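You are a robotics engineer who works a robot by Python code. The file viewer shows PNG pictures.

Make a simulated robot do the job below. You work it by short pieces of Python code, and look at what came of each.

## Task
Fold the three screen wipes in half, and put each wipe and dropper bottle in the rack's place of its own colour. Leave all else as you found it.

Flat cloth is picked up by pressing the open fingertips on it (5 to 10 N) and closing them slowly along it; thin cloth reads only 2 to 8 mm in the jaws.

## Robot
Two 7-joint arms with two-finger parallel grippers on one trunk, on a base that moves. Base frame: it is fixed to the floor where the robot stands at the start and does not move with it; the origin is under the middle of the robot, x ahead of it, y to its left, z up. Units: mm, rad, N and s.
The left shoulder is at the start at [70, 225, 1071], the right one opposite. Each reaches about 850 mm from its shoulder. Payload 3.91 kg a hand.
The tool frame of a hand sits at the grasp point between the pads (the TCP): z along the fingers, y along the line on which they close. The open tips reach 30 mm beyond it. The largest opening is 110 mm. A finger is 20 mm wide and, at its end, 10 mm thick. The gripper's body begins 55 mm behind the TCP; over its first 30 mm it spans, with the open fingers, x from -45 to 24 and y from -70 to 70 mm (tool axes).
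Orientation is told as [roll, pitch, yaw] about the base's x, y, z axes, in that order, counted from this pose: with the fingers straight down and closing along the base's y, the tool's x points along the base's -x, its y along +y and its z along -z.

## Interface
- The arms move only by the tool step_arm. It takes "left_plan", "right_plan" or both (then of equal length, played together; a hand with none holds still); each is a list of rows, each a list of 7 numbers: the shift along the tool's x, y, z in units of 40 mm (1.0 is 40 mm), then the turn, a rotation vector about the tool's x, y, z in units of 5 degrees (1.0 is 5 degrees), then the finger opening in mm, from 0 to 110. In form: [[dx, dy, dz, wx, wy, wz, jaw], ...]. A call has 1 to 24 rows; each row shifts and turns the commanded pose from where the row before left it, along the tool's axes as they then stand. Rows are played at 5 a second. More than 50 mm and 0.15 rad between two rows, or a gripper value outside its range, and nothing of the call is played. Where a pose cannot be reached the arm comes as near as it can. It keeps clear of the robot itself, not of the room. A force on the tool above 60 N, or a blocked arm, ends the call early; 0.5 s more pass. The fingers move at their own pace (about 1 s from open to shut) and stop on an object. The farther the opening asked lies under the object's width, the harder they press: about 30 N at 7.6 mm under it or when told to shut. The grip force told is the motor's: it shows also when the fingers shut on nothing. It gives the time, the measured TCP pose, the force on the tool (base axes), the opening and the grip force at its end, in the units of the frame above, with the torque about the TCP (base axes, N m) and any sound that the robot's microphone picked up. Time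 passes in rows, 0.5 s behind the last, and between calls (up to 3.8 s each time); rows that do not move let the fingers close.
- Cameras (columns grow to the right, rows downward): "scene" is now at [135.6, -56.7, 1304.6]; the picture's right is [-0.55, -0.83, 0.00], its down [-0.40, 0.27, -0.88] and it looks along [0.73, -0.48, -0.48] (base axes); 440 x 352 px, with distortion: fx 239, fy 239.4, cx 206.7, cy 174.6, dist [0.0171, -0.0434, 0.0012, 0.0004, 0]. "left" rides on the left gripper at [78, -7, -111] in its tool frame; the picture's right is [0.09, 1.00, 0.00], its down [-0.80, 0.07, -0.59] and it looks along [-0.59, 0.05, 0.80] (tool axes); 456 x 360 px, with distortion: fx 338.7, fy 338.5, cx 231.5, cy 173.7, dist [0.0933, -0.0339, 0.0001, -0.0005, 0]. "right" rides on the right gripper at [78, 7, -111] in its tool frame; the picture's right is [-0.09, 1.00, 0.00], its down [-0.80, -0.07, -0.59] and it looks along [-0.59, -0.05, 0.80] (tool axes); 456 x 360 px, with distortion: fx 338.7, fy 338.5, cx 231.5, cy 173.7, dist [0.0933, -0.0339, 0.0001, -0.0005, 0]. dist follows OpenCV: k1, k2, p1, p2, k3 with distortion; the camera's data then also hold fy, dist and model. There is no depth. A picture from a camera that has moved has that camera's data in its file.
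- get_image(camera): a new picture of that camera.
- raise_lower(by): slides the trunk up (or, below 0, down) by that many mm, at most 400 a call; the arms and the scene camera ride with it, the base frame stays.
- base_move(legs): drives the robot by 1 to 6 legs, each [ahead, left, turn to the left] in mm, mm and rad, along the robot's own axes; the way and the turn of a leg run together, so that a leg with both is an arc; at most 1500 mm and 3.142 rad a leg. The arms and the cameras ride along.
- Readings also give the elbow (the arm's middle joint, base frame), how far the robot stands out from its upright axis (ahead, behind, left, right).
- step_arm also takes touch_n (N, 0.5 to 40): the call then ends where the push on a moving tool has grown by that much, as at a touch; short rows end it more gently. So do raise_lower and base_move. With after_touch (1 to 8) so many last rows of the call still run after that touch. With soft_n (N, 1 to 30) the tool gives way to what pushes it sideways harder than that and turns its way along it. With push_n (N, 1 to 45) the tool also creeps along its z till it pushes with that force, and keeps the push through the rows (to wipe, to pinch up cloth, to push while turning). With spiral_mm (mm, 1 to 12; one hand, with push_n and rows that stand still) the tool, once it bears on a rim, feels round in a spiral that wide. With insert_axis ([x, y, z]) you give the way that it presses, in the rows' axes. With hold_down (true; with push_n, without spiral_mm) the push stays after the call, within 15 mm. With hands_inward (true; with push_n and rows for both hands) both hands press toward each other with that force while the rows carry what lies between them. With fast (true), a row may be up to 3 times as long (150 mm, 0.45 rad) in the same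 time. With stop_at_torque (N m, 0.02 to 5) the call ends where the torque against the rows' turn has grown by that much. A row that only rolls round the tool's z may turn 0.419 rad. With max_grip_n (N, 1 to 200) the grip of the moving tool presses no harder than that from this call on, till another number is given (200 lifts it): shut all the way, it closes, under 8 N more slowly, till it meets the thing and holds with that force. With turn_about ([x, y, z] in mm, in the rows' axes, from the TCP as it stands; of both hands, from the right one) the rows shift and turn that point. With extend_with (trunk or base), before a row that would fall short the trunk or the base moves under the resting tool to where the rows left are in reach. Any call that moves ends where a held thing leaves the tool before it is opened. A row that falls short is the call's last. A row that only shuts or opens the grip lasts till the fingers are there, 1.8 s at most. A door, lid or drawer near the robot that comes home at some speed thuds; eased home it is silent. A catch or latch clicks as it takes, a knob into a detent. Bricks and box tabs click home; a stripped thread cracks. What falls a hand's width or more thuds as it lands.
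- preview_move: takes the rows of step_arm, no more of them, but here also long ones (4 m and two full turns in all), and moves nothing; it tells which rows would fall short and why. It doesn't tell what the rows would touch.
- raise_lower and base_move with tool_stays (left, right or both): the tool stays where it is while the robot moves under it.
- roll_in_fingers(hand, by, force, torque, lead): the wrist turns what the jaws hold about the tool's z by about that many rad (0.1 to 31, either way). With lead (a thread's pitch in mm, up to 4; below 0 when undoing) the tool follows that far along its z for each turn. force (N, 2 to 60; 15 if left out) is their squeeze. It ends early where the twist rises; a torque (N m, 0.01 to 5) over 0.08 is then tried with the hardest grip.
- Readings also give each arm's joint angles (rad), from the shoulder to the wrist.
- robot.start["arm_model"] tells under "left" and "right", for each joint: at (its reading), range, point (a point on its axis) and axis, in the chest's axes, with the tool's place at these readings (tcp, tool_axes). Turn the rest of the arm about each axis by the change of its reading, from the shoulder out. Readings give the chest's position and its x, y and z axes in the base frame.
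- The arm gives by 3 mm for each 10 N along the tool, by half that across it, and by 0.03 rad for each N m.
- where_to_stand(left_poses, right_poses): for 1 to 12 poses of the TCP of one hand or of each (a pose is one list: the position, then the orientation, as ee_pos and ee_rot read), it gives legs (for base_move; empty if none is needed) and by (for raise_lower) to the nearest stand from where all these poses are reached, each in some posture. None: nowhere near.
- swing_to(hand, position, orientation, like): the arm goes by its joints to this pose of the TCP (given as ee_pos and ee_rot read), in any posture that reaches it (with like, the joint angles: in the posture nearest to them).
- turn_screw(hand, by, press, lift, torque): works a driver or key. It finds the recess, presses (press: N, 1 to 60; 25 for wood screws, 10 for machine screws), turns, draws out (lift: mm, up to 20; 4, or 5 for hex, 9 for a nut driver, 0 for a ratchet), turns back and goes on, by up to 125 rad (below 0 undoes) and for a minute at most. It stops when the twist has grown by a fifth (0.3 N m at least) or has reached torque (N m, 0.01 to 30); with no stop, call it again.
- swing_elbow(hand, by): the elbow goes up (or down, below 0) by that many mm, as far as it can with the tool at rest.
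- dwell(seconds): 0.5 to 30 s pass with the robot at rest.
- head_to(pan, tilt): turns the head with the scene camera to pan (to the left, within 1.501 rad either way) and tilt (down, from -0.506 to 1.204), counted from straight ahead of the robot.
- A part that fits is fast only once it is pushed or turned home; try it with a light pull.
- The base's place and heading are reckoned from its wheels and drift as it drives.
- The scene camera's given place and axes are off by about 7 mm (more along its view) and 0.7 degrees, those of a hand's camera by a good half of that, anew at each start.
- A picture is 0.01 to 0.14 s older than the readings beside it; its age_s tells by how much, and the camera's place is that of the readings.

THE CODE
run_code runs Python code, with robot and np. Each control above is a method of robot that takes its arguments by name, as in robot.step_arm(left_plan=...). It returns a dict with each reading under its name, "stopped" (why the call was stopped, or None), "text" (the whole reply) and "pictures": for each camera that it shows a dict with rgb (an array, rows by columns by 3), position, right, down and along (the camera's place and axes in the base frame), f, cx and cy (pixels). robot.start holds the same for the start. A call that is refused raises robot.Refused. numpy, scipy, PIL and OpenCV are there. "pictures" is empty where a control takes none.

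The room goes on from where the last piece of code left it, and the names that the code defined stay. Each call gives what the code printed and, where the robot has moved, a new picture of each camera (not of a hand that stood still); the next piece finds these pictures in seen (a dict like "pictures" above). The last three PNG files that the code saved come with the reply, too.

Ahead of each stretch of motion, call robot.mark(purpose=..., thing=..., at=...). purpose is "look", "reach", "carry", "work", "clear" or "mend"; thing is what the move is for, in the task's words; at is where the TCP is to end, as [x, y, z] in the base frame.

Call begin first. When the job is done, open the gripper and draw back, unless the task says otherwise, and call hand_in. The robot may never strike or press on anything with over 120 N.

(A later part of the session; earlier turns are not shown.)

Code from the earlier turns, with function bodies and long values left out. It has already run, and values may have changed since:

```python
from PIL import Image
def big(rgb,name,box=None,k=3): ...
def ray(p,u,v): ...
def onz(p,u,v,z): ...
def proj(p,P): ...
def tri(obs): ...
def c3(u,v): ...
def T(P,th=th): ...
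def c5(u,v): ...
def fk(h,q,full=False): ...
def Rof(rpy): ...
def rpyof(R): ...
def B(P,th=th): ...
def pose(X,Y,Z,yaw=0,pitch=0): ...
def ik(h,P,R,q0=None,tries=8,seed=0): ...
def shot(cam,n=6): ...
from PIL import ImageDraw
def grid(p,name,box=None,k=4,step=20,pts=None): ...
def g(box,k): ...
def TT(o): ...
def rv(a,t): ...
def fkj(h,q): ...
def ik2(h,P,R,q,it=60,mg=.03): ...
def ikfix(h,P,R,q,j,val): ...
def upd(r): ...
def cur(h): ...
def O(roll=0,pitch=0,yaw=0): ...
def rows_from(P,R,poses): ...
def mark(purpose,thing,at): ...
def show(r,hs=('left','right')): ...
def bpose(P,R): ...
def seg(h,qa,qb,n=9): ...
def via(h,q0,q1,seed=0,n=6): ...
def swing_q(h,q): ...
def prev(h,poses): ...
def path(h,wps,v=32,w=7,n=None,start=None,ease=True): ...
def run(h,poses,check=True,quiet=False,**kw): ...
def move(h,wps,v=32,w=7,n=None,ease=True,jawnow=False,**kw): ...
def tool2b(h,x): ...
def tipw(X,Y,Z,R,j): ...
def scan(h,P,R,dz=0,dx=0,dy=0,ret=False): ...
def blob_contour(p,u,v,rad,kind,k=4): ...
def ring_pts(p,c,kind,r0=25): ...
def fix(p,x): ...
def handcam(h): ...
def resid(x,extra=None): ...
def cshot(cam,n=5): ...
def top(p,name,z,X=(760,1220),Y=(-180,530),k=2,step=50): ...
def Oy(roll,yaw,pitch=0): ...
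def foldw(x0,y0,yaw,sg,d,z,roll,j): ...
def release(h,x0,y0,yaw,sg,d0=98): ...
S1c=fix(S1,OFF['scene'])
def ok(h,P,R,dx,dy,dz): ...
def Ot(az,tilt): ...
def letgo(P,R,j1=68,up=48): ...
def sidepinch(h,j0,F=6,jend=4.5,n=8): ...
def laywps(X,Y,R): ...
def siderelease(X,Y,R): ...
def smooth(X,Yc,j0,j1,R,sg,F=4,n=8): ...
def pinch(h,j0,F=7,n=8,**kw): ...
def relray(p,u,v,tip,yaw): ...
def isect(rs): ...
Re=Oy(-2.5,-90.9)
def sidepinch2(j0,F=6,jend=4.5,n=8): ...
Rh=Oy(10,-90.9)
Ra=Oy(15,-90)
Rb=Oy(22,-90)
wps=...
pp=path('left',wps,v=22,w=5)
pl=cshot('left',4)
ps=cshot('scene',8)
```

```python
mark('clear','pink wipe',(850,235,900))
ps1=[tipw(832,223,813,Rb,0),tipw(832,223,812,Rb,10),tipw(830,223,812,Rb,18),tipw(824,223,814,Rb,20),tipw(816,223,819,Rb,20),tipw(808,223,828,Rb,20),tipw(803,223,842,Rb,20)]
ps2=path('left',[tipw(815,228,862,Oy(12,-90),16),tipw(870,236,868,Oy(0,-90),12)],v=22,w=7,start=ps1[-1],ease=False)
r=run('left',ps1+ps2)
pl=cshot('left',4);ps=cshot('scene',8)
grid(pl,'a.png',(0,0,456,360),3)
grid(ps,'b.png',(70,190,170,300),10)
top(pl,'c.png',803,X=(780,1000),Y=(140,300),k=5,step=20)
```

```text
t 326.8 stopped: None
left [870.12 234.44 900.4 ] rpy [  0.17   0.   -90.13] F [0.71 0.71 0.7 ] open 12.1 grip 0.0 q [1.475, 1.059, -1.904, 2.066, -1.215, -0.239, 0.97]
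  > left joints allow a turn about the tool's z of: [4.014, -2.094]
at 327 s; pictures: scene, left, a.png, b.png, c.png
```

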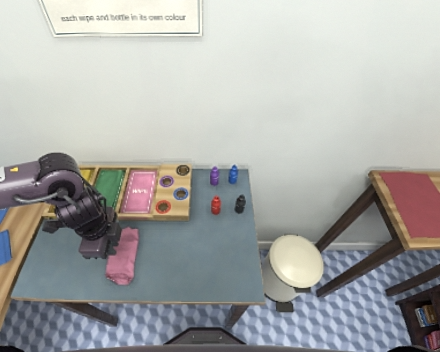

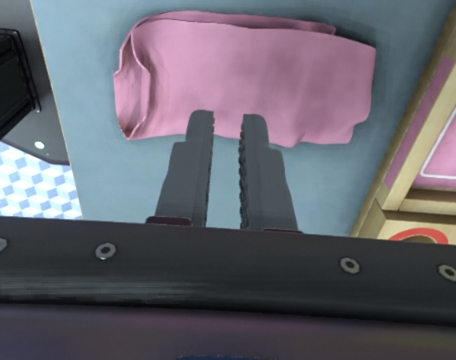

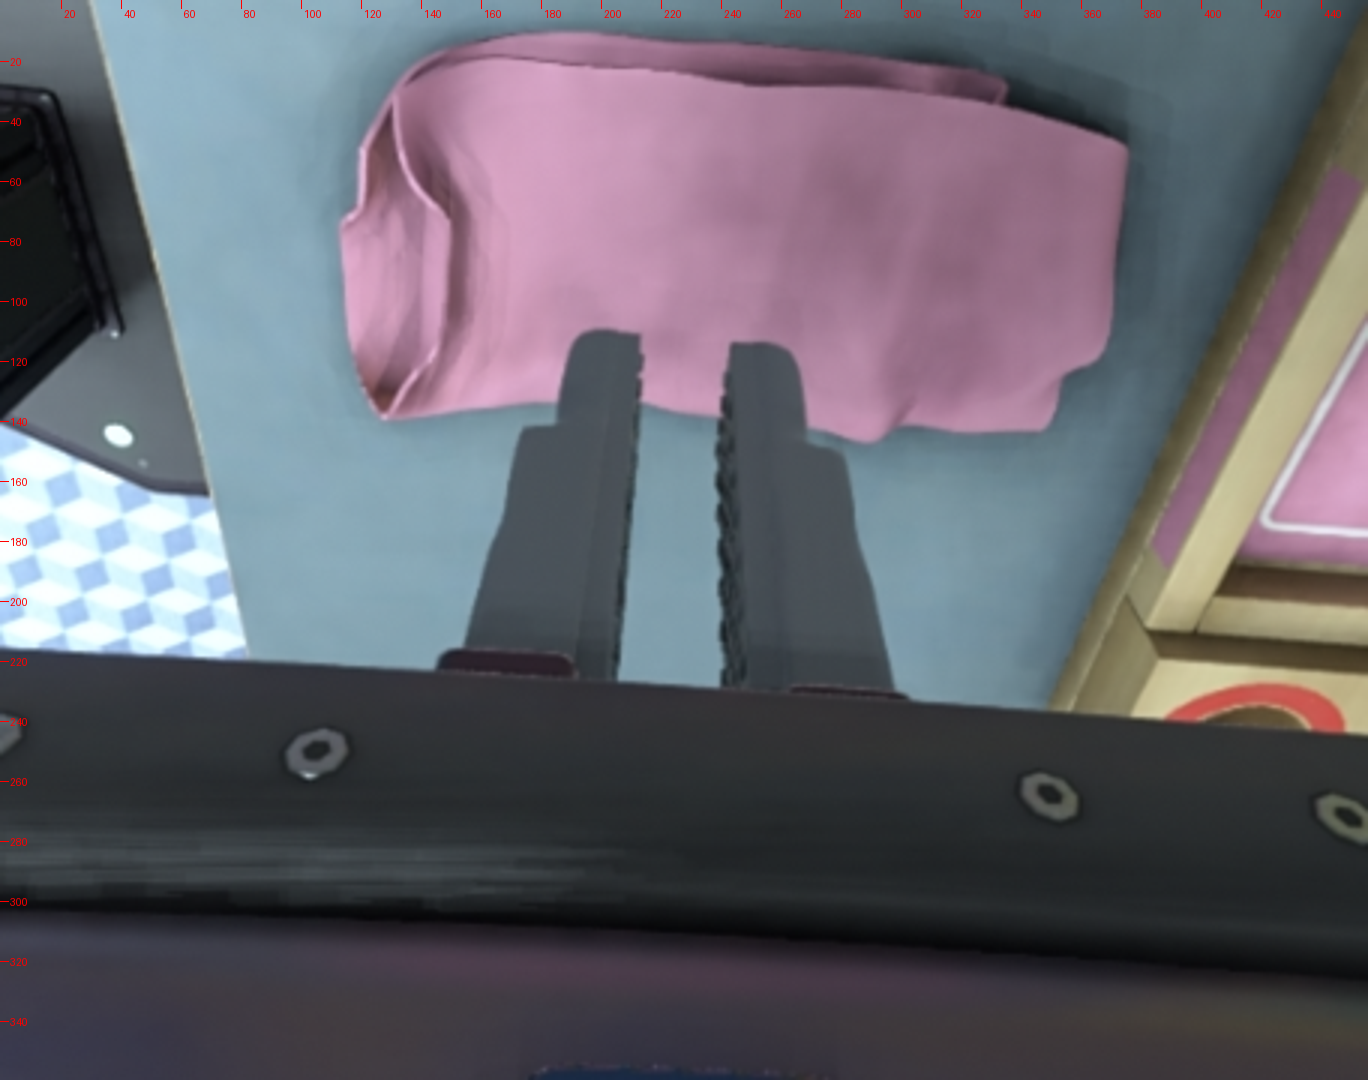

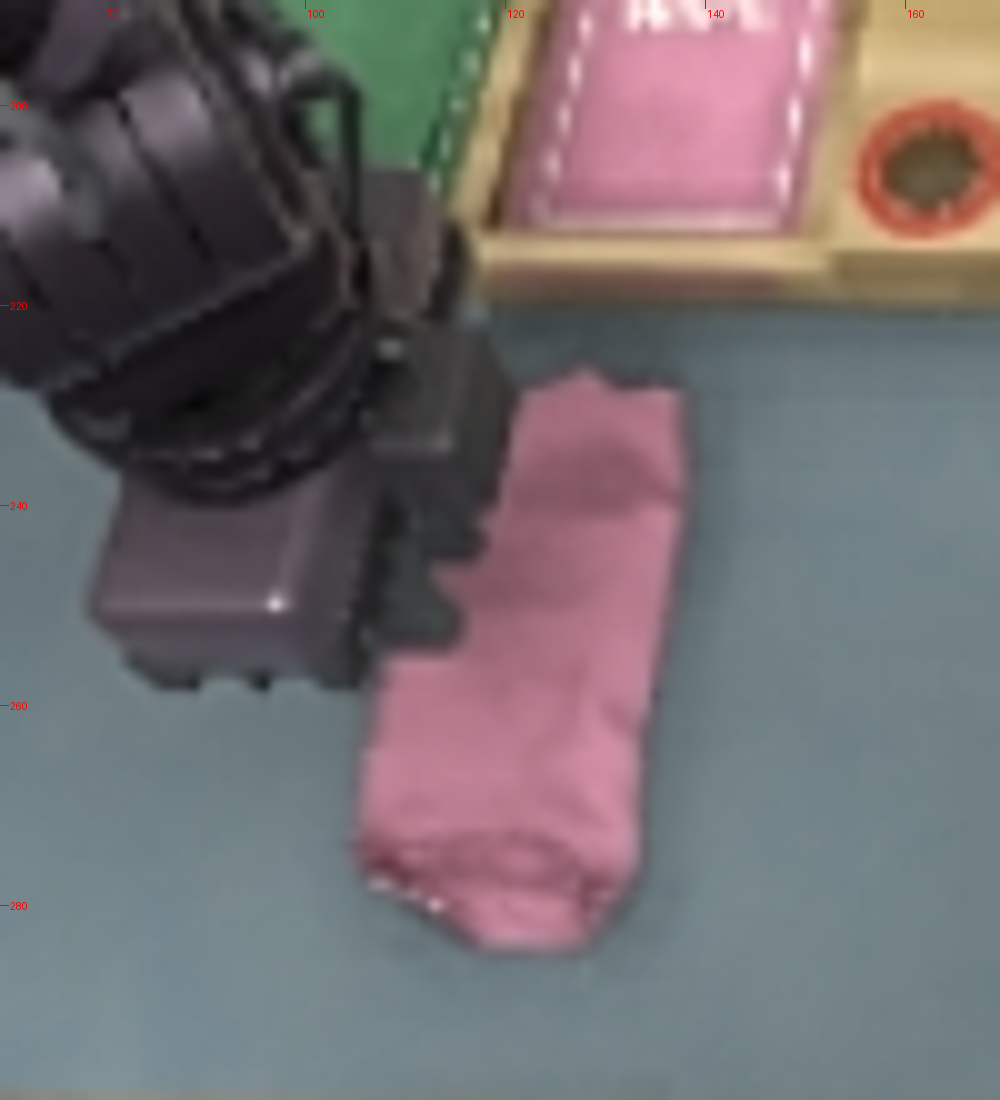

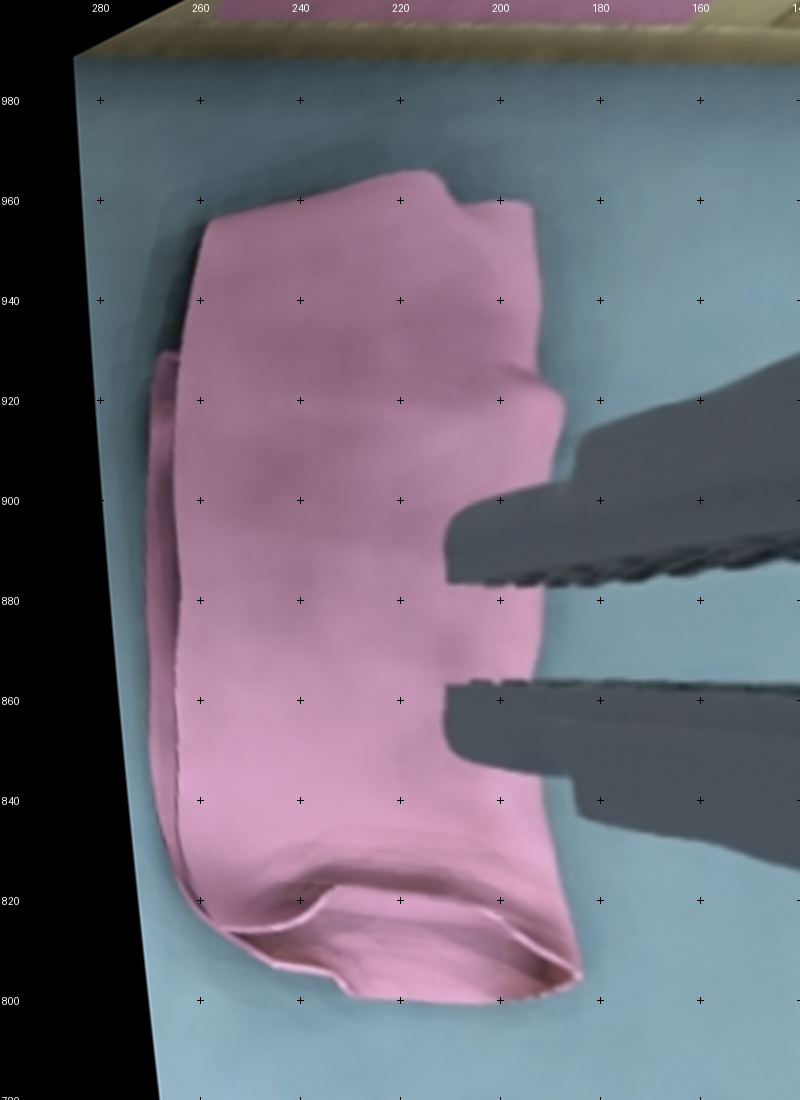

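```python
Rs=Oy(-2,-90)
mark('work','pink wipe',(846,222,832))
r=move('left',[tipw(850,224,830,Rs,4),tipw(846,222,811,Rs,3)],v=16,w=5,quiet=True)
r=move('left',[tipw(846,222,800,Rs,3)],v=5,ease=False,touch_n=3)
r=smooth(846,222,3,34,Rs,1,F=5)
pl=cshot('left',4)
grid(pl,'a.png',(0,0,456,360),3)
```

```text
t 329.8 stopped: stopped in row 2 (left hand): the force on the tool changed by as much as was asked; the commanded pose now lies on the row's line, as far along as the tool got
left [849.54 222.34 833.4 ] rpy [ -2.01   0.06 -89.95] F [-0.85 -0.69  1.2 ] open 2.3 grip 0.0 q [1.314, 0.963, -1.953, 1.96, -1.084, -0.326, 0.942]
  > left joints allow a turn about the tool's z of: [4.014, -2.094]
  > stopped in row 2 (left hand): the force on the tool changed by as much as was asked; the commanded pose now lies on the row's line, as far along as the tool got
t 332.6 stopped: None
left [835.09 220.77 832.3 ] rpy [ -1.55  -0.23 -90.01] F [2.32 0.47 2.9 ] open 34.5 grip 0.4 q [1.3, 0.993, -1.958, 2.007, -1.07, -0.363, 0.949]
  > left joints allow a turn about the tool's z of: [4.014, -2.094]
at 333 s; pictures: scene, left, a.png
```

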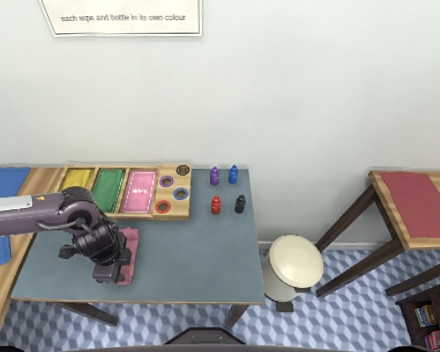

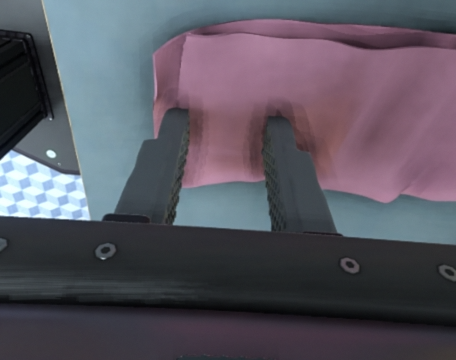

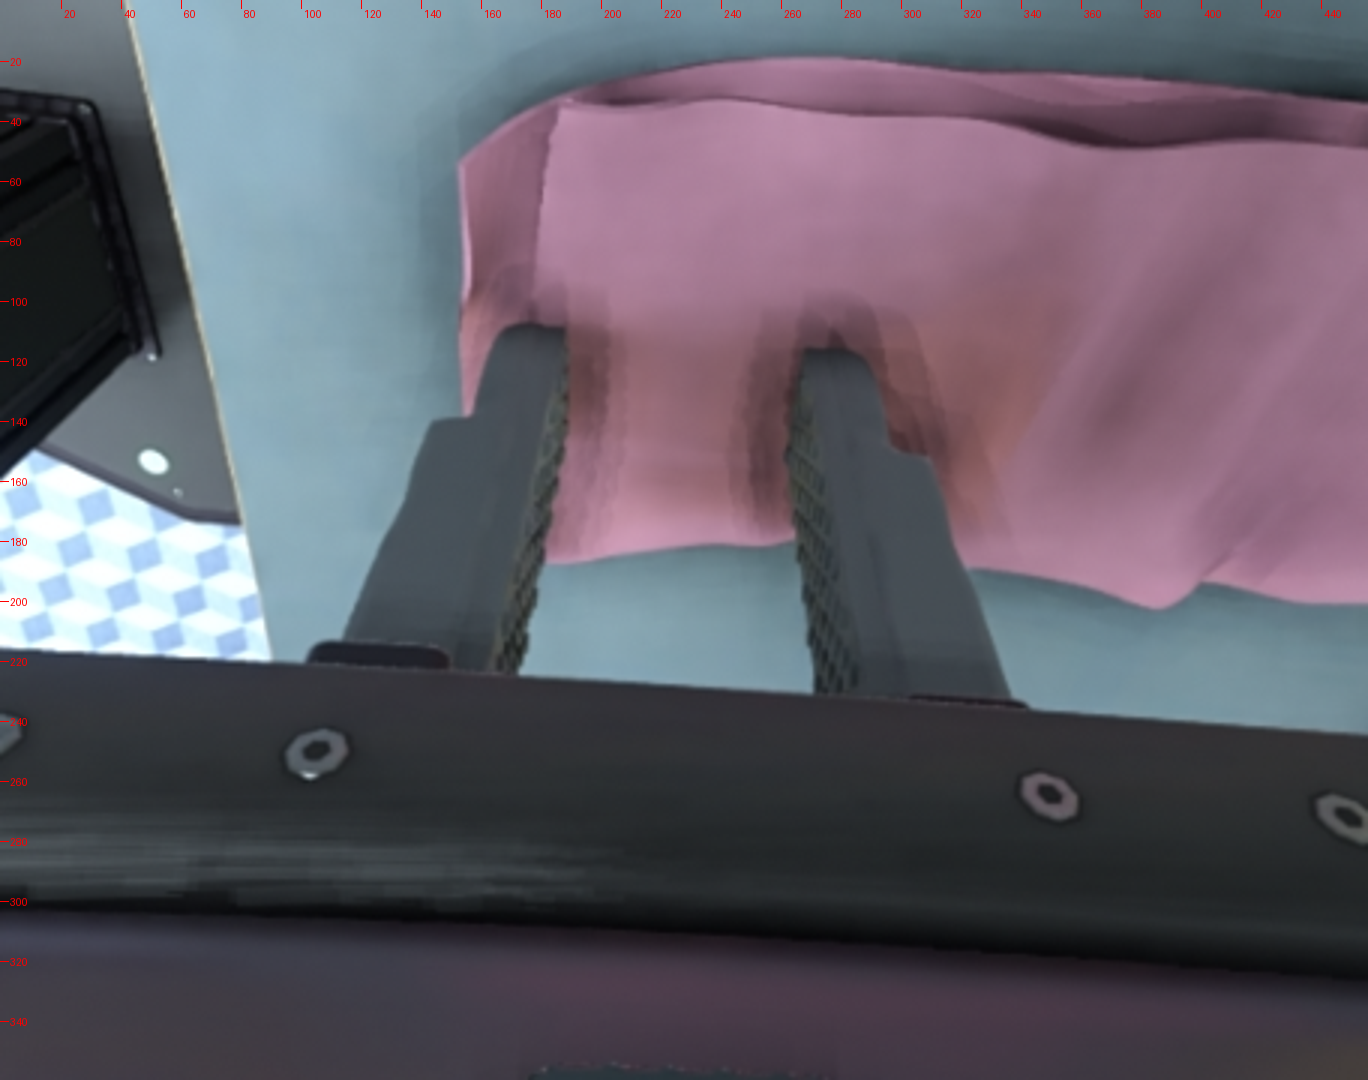

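```python
r=smooth(835,221,34,50,Rs,1,F=5,n=4)
mark('reach','pink wipe',(890,250,885))
r=move('left',[tipw(828,222,818,Rs,50),tipw(850,234,845,Oy(0,-90),40),tipw(885,250,855,Oy(0,-90),30)],v=18,w=5)
pl=cshot('left',4);ps=cshot('scene',8)
grid(pl,'a.png',(0,0,456,360),3)
top(S1c,'b.png',802,X=(780,1000),Y=(280,500),k=4,step=20)
top(pl,'c.png',803,X=(780,1000),Y=(140,300),k=5,step=20)
```

```text
t 334.3 stopped: None
left [826.44 220.95 833.5 ] rpy [ -1.55  -0.11 -90.01] F [ 1.16 -0.47  3.2 ] open 50.7 grip 0.9 q [1.293, 1.009, -1.962, 2.032, -1.068, -0.379, 0.953]
  > left joints allow a turn about the tool's z of: [4.014, -2.094]
t 336.8 stopped: None
left [884.08 251.99 881.8 ] rpy [ -0.34  -0.23 -90.01] F [ 0.61 -0.28  0.7 ] open 35.3 grip 0.0 q [1.407, 1.066, -1.869, 1.969, -1.189, -0.236, 0.869]
  > left joints allow a turn about the tool's z of: [4.014, -2.094]
at 337 s; pictures: scene, left, a.png, b.png, c.png
```

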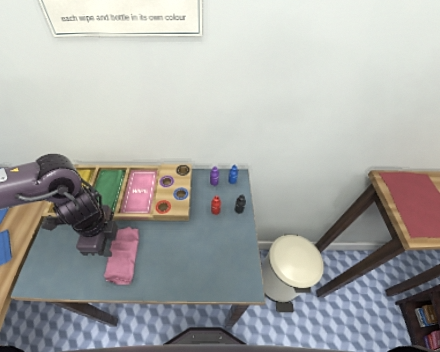

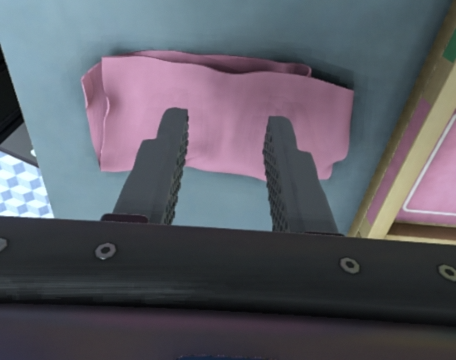

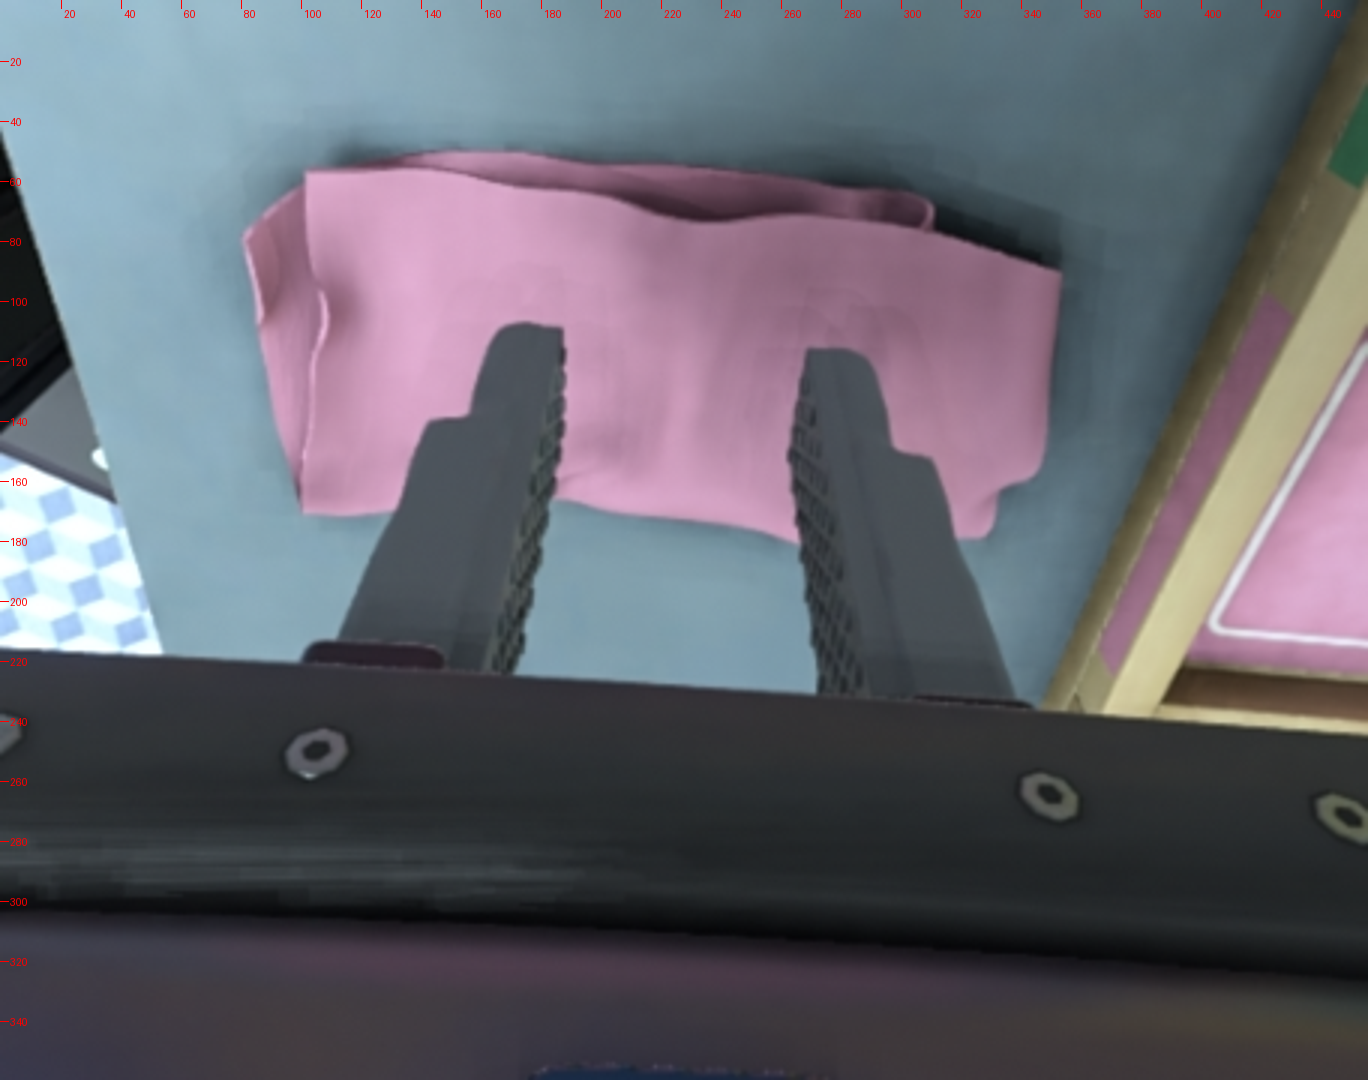

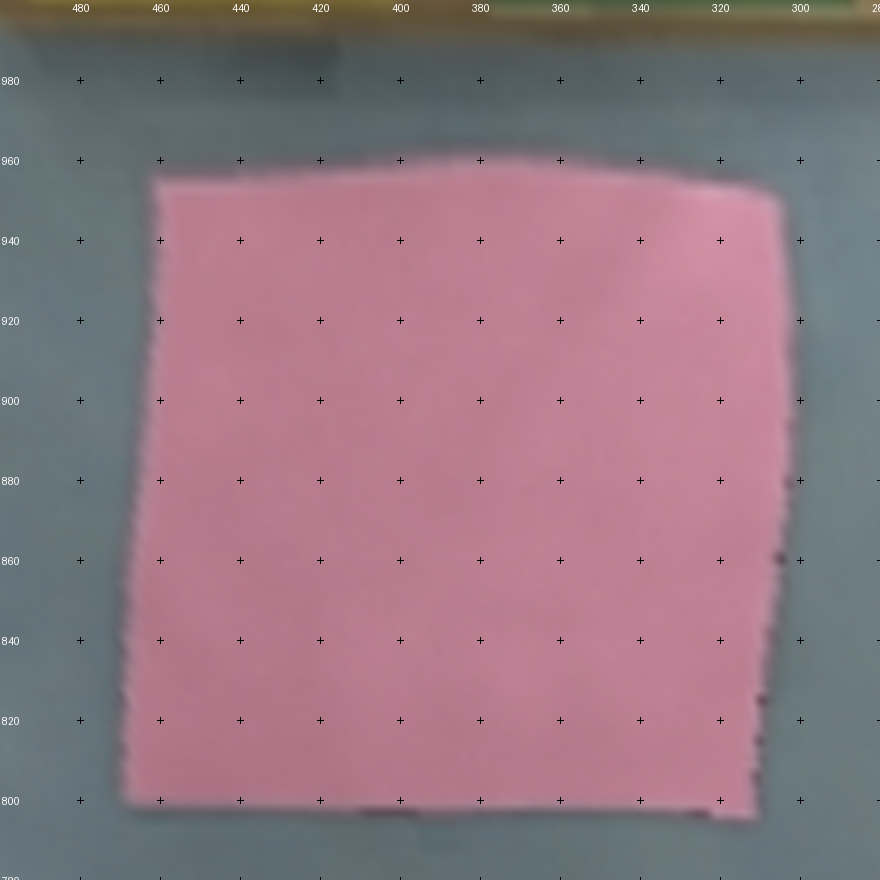

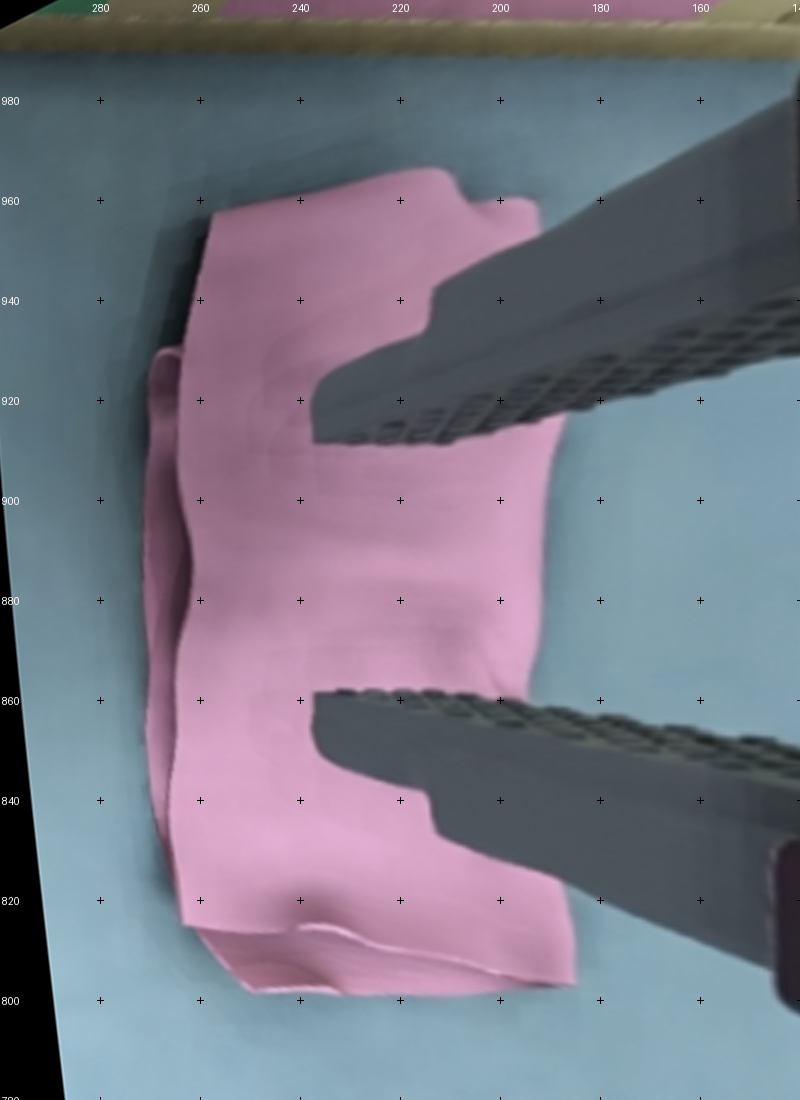

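```python
def fingw(X,Y,Z,R,j,sg=1):
    "waypoint by the tip's inner edge of the finger on the tool's sg*y side"
    return (np.array([X,Y,Z],float)-30*R[:,2]-sg*j/2*R[:,1],R,j)
def pv(wps,v=30,w=8):
    pp=path('left',wps,v=v,w=w);prev('left',[pp[k] for k in np.linspace(0,len(pp)-1,min(24,len(pp))).round().astype(int)])
for nm,Rw,sg,Rm in [('yaw0',Oy(-58,0),1,Oy(-25,-45)),('yaw180',Oy(58,-180),-1,Oy(25,-135)),('yaw150',Oy(58,-160),-1,Oy(25,-125))]:
    print(nm,Rw[:,2])
    pv([fingw(885,285,850,Rm,60,sg),fingw(885,280,815,Rw,70,sg),fingw(885,250,810,Rw,70,sg),fingw(960,250,810,Rw,70,sg)])
# height of the edges from the two last hand views
print(T(pl['position']))
```

```text
yaw0 [ 0.   -0.85 -0.53]
every row is in reach
yaw180 [ 0.   -0.85 -0.53]
every row is in reach
yaw150 [ 0.29 -0.8  -0.53]
every row is in reach
[882.13 331.65 991.35]
at 337 s; pictures: scene
```

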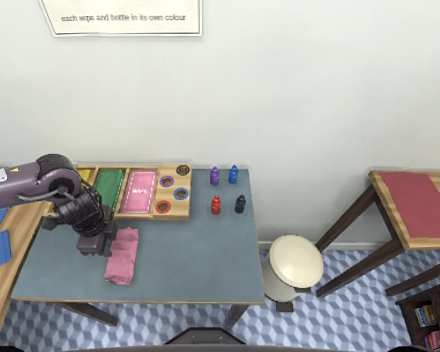

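```python
Rw=Oy(58,-160);JW=70
mark('reach','pink wipe',fingw(880,283,811,Rw,JW,-1)[0])
r=move('left',[fingw(874,282,846,Oy(28,-125),55,-1),fingw(879,285,822,Rw,JW,-1)],v=22,w=8)
print(r['left_elbow'],T(r['left_elbow']))
pl=cshot('left',4)
grid(pl,'a.png',(0,0,456,360),3)
def fpos(j=JW,sg=-1):
    P,R=cur('left');return P+30*R[:,2]+sg*j/2*R[:,1]
print(fpos())
```

```text
t 340.8 stopped: None
left [876.13 291.54 868.1 ] rpy [  57.7    -0.06 -159.69] F [ 1.18  0.45 -0.1 ] open 70.7 grip 0.0 q [1.117, 1.47, -2.039, 1.735, -0.068, 0.667, -0.862]
  > left joints allow a turn about the tool's z of: [2.094, -3.84]
[795.9, 10.8, 1256.7] [ 610.55  510.69 1256.7 ]
[878.4  285.29 822.48]
at 341 s; pictures: scene, left, a.png
```

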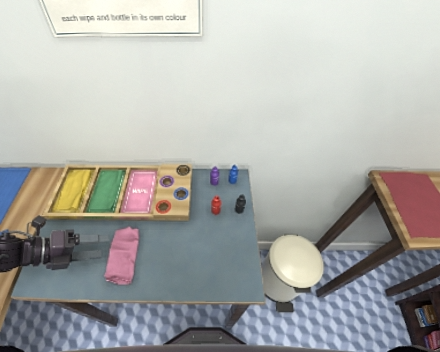

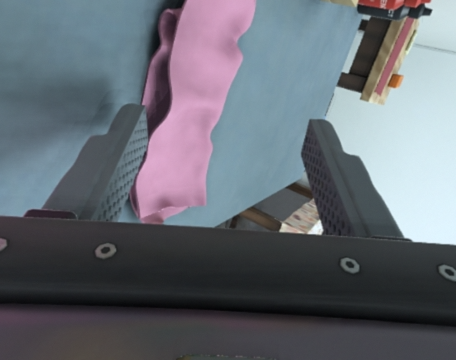

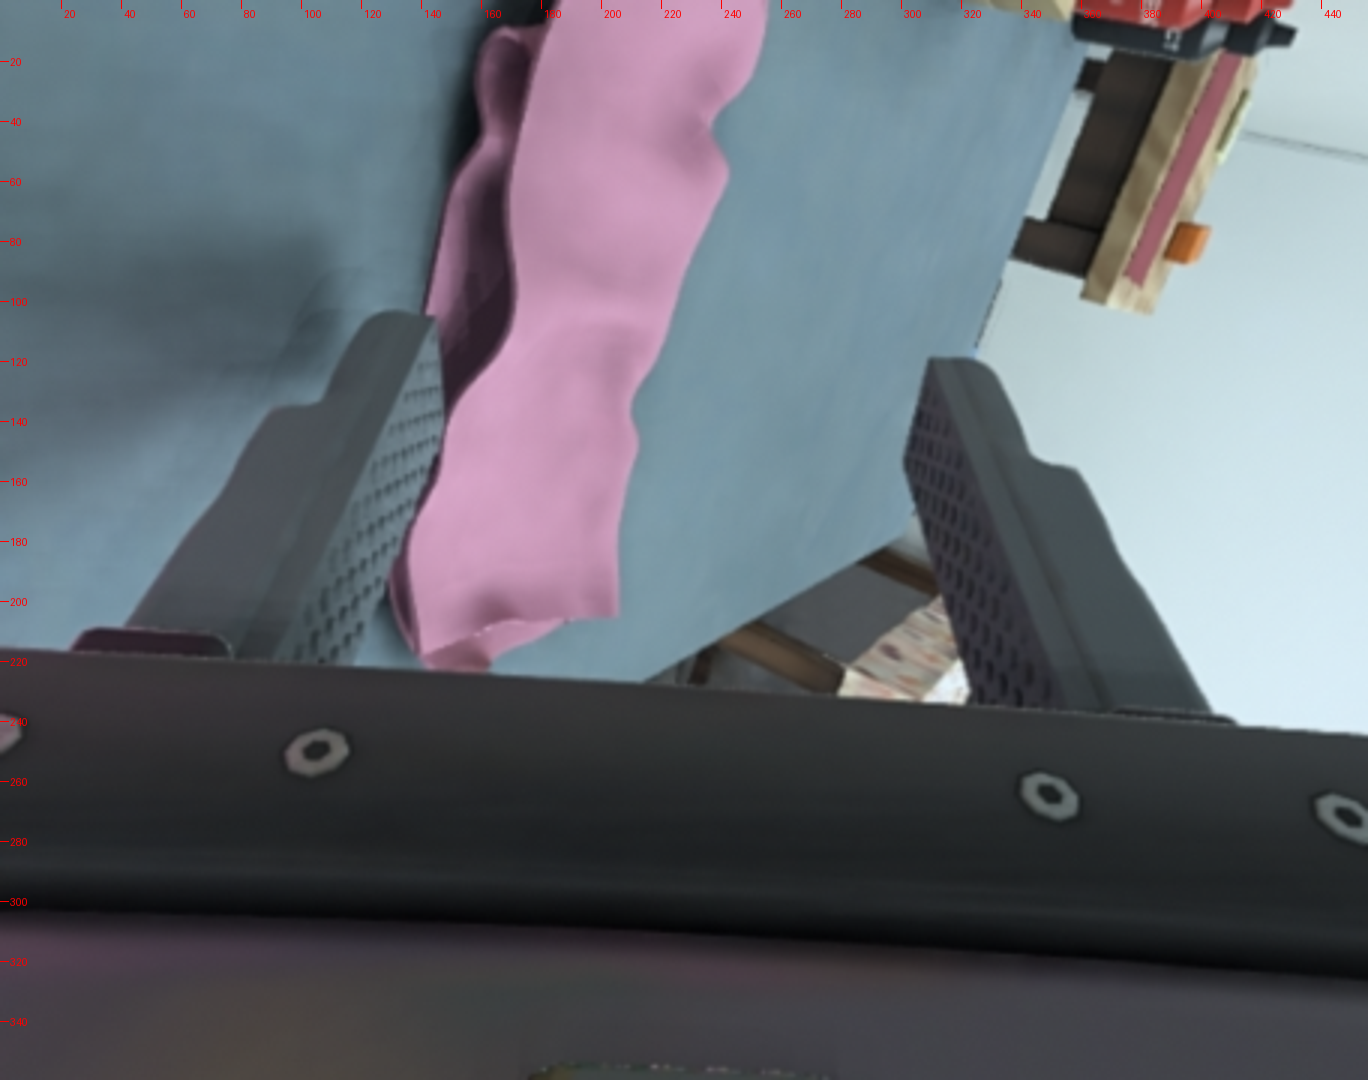

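```python
c0=np.array([882.1,331.65,991.35])
im=Image.fromarray(pl['rgb']).crop((110,0,250,170)).resize((140*7,170*7),Image.BICUBIC);d=ImageDraw.Draw(im)
for (X,Y,col) in [(870,264,'blue'),(885,261.5,'blue'),(900,263.5,'blue'),(915,264.5,'blue'),(928,264,'blue'),(870,270.5,'yellow'),(885,271.3,'yellow'),(900,271,'yellow'),(915,270,'yellow'),(926,270,'yellow')]:
    pts=[c0+(np.array([X,Y,803])-c0)*(c0[2]-z)/(c0[2]-803) for z in (800,805,810,815,820,825)]
    uv=(proj(pl,[B(p) for p in pts])+.5-[110,0])*7
    d.line([tuple(x) for x in uv],fill=col)
    for x in uv:d.ellipse([x[0]-3,x[1]-3,x[0]+3,x[1]+3],fill=col)
    d.text(tuple(uv[-1]+[6,0]),str(X),fill=col)
im.save('a.png')
```

```text
at 341 s; pictures: a.png
```

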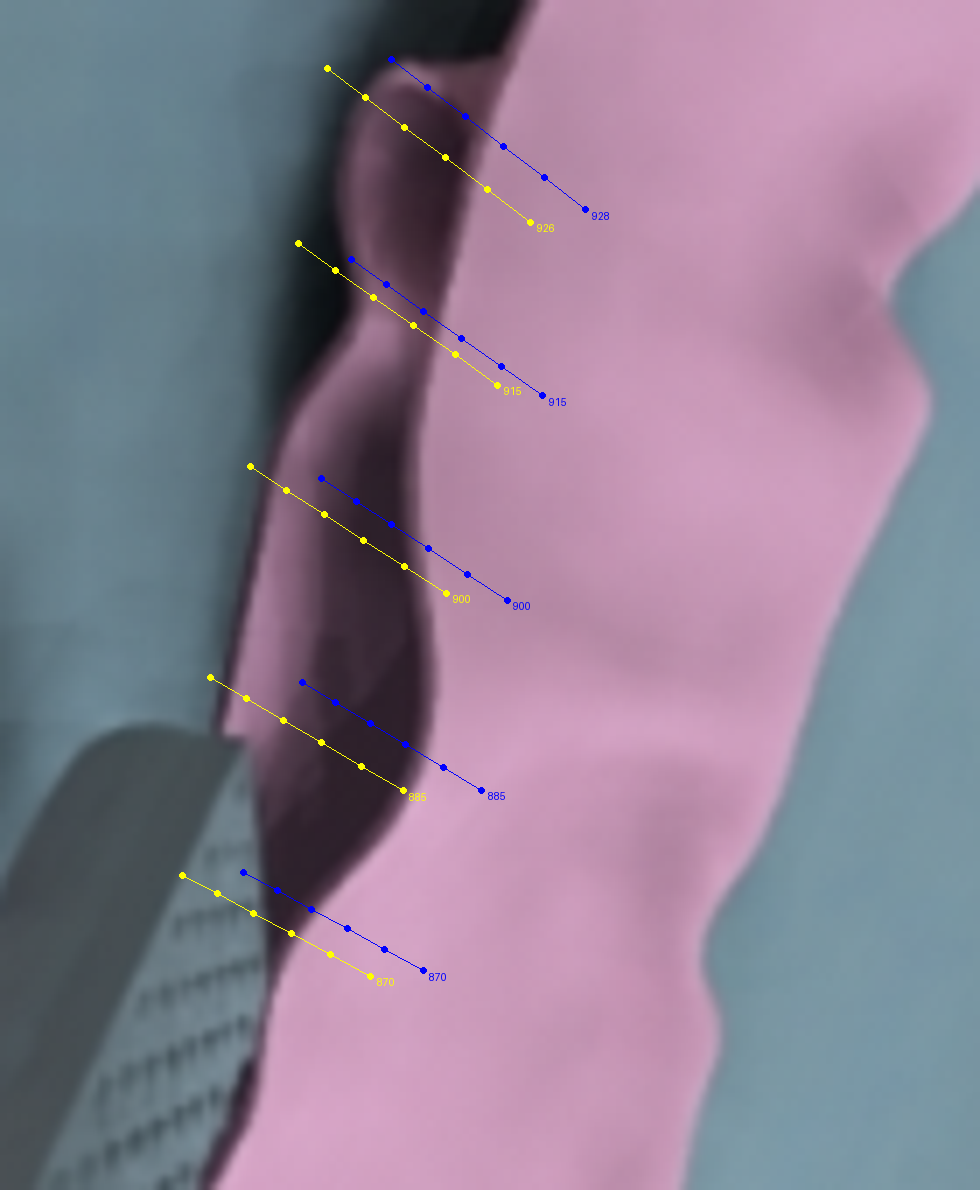

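```python
mark('work','pink wipe',fingw(905,247,820,Rw,JW,-1)[0])
r=move('left',[fingw(883,284,814,Rw,JW,-1),fingw(887,277,811.5,Rw,JW,-1)],v=6,w=5,quiet=True);print(fpos())
r=move('left',[fingw(891,266,811.5,Rw,JW,-1),fingw(895,254,813,Rw,JW,-1),fingw(899,248,823,Rw,JW,-1)],v=5,w=5);print(fpos())
pl=cshot('left',4);ps=cshot('scene',8)
grid(pl,'a.png',(0,0,456,360),3)
grid(ps,'b.png',(70,200,170,300),10)
```

```text
[887.53 277.5  810.58]
t 344.4 stopped: None
left [895.96 254.82 869.2 ] rpy [  58.38    0.17 -160.15] F [ 0.13 -0.16  0.  ] open 70.3 grip 0.0 q [1.204, 1.382, -2.121, 1.756, -0.016, 0.588, -0.796]
  > left joints allow a turn about the tool's z of: [2.269, -3.84]
[898.53 248.09 823.67]
at 344 s; pictures: scene, left, a.png, b.png
```

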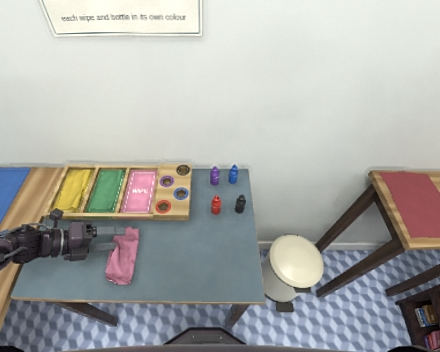

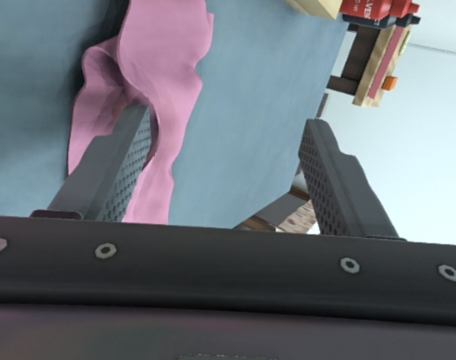

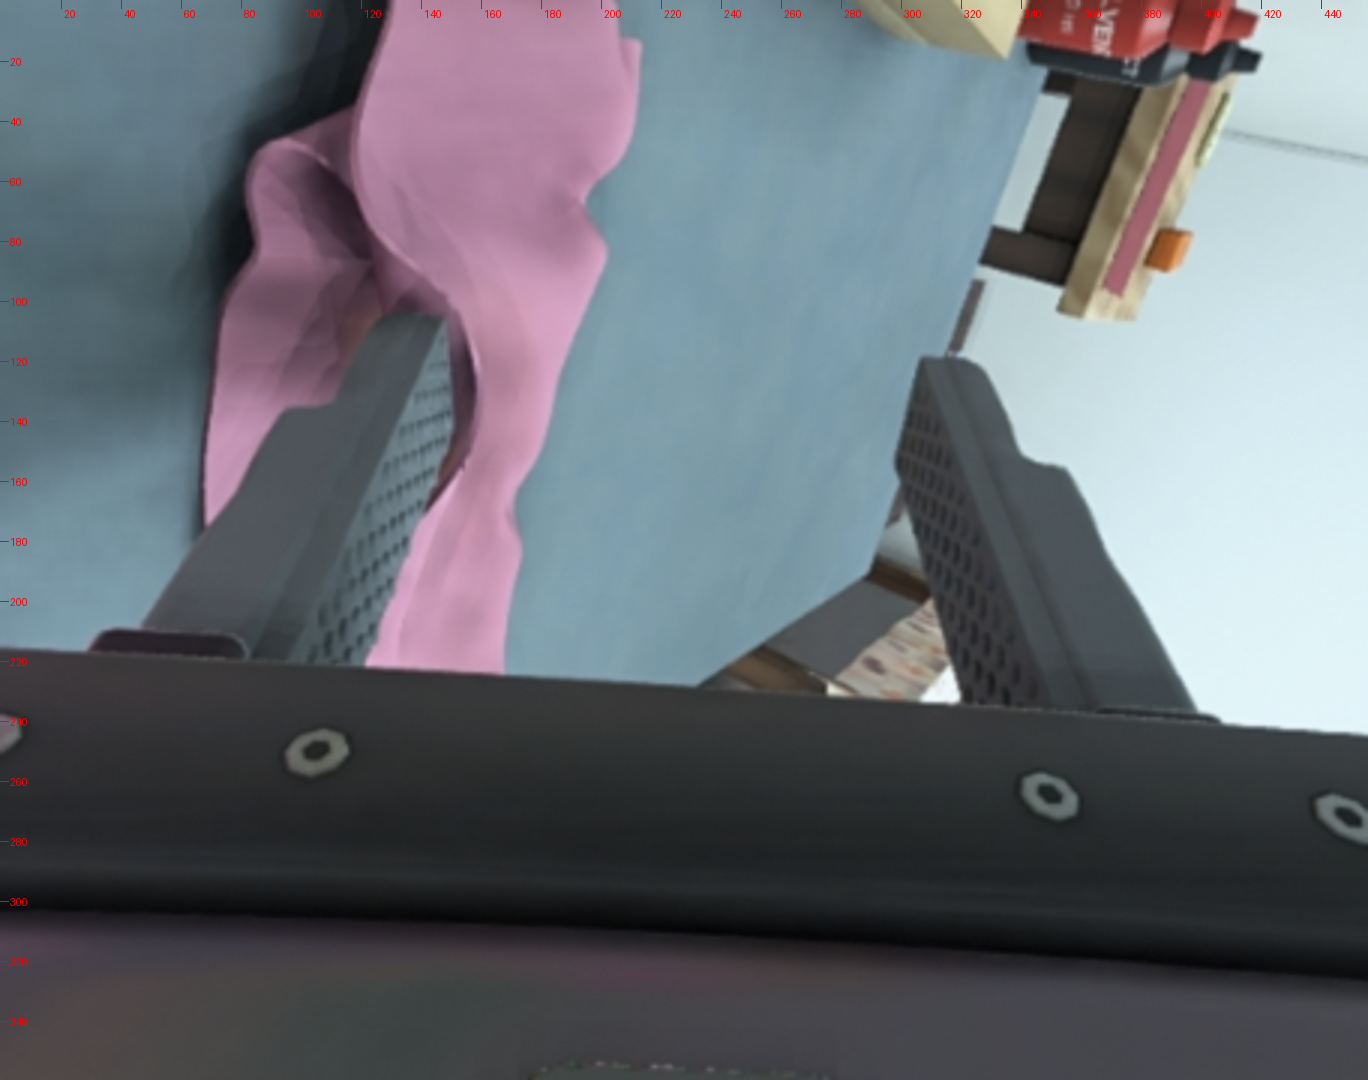

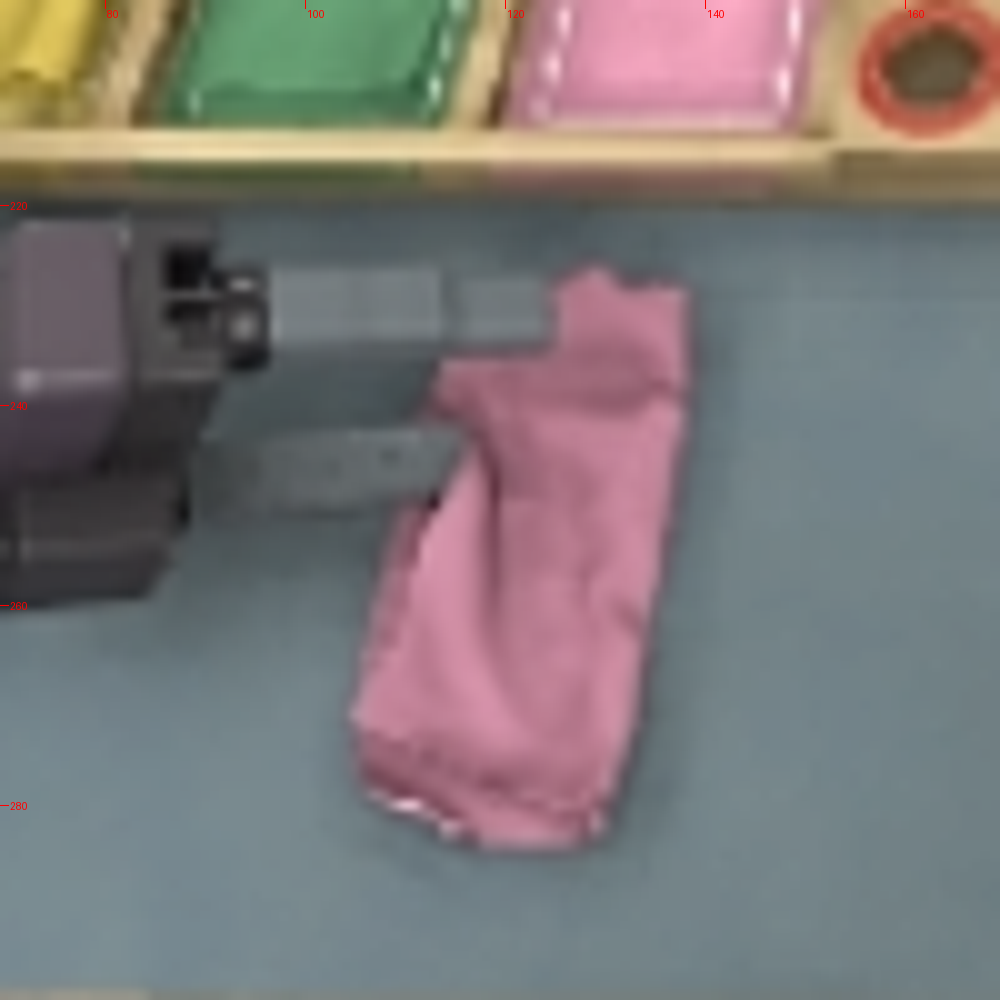

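```python
r=move('left',[fingw(905,238,833,Rw,JW,-1),fingw(914,227,846,Rw,JW,-1)],v=6,w=5);print(fpos())
pl=cshot('left',4);ps=cshot('scene',8)
grid(pl,'a.png',(0,0,260,230),5)
grid(ps,'b.png',(70,200,170,300),10)
```

```text
t 346.3 stopped: None
left [913.54 232.9  889.9 ] rpy [  58.27    0.17 -159.64] F [ 0.35 -0.75  0.1 ] open 70.3 grip 0.1 q [1.243, 1.382, -2.079, 1.812, -0.07, 0.532, -0.757]
  > left joints allow a turn about the tool's z of: [2.269, -3.84]
[916.14 226.28 844.35]
at 346 s; pictures: scene, left, a.png, b.png
```

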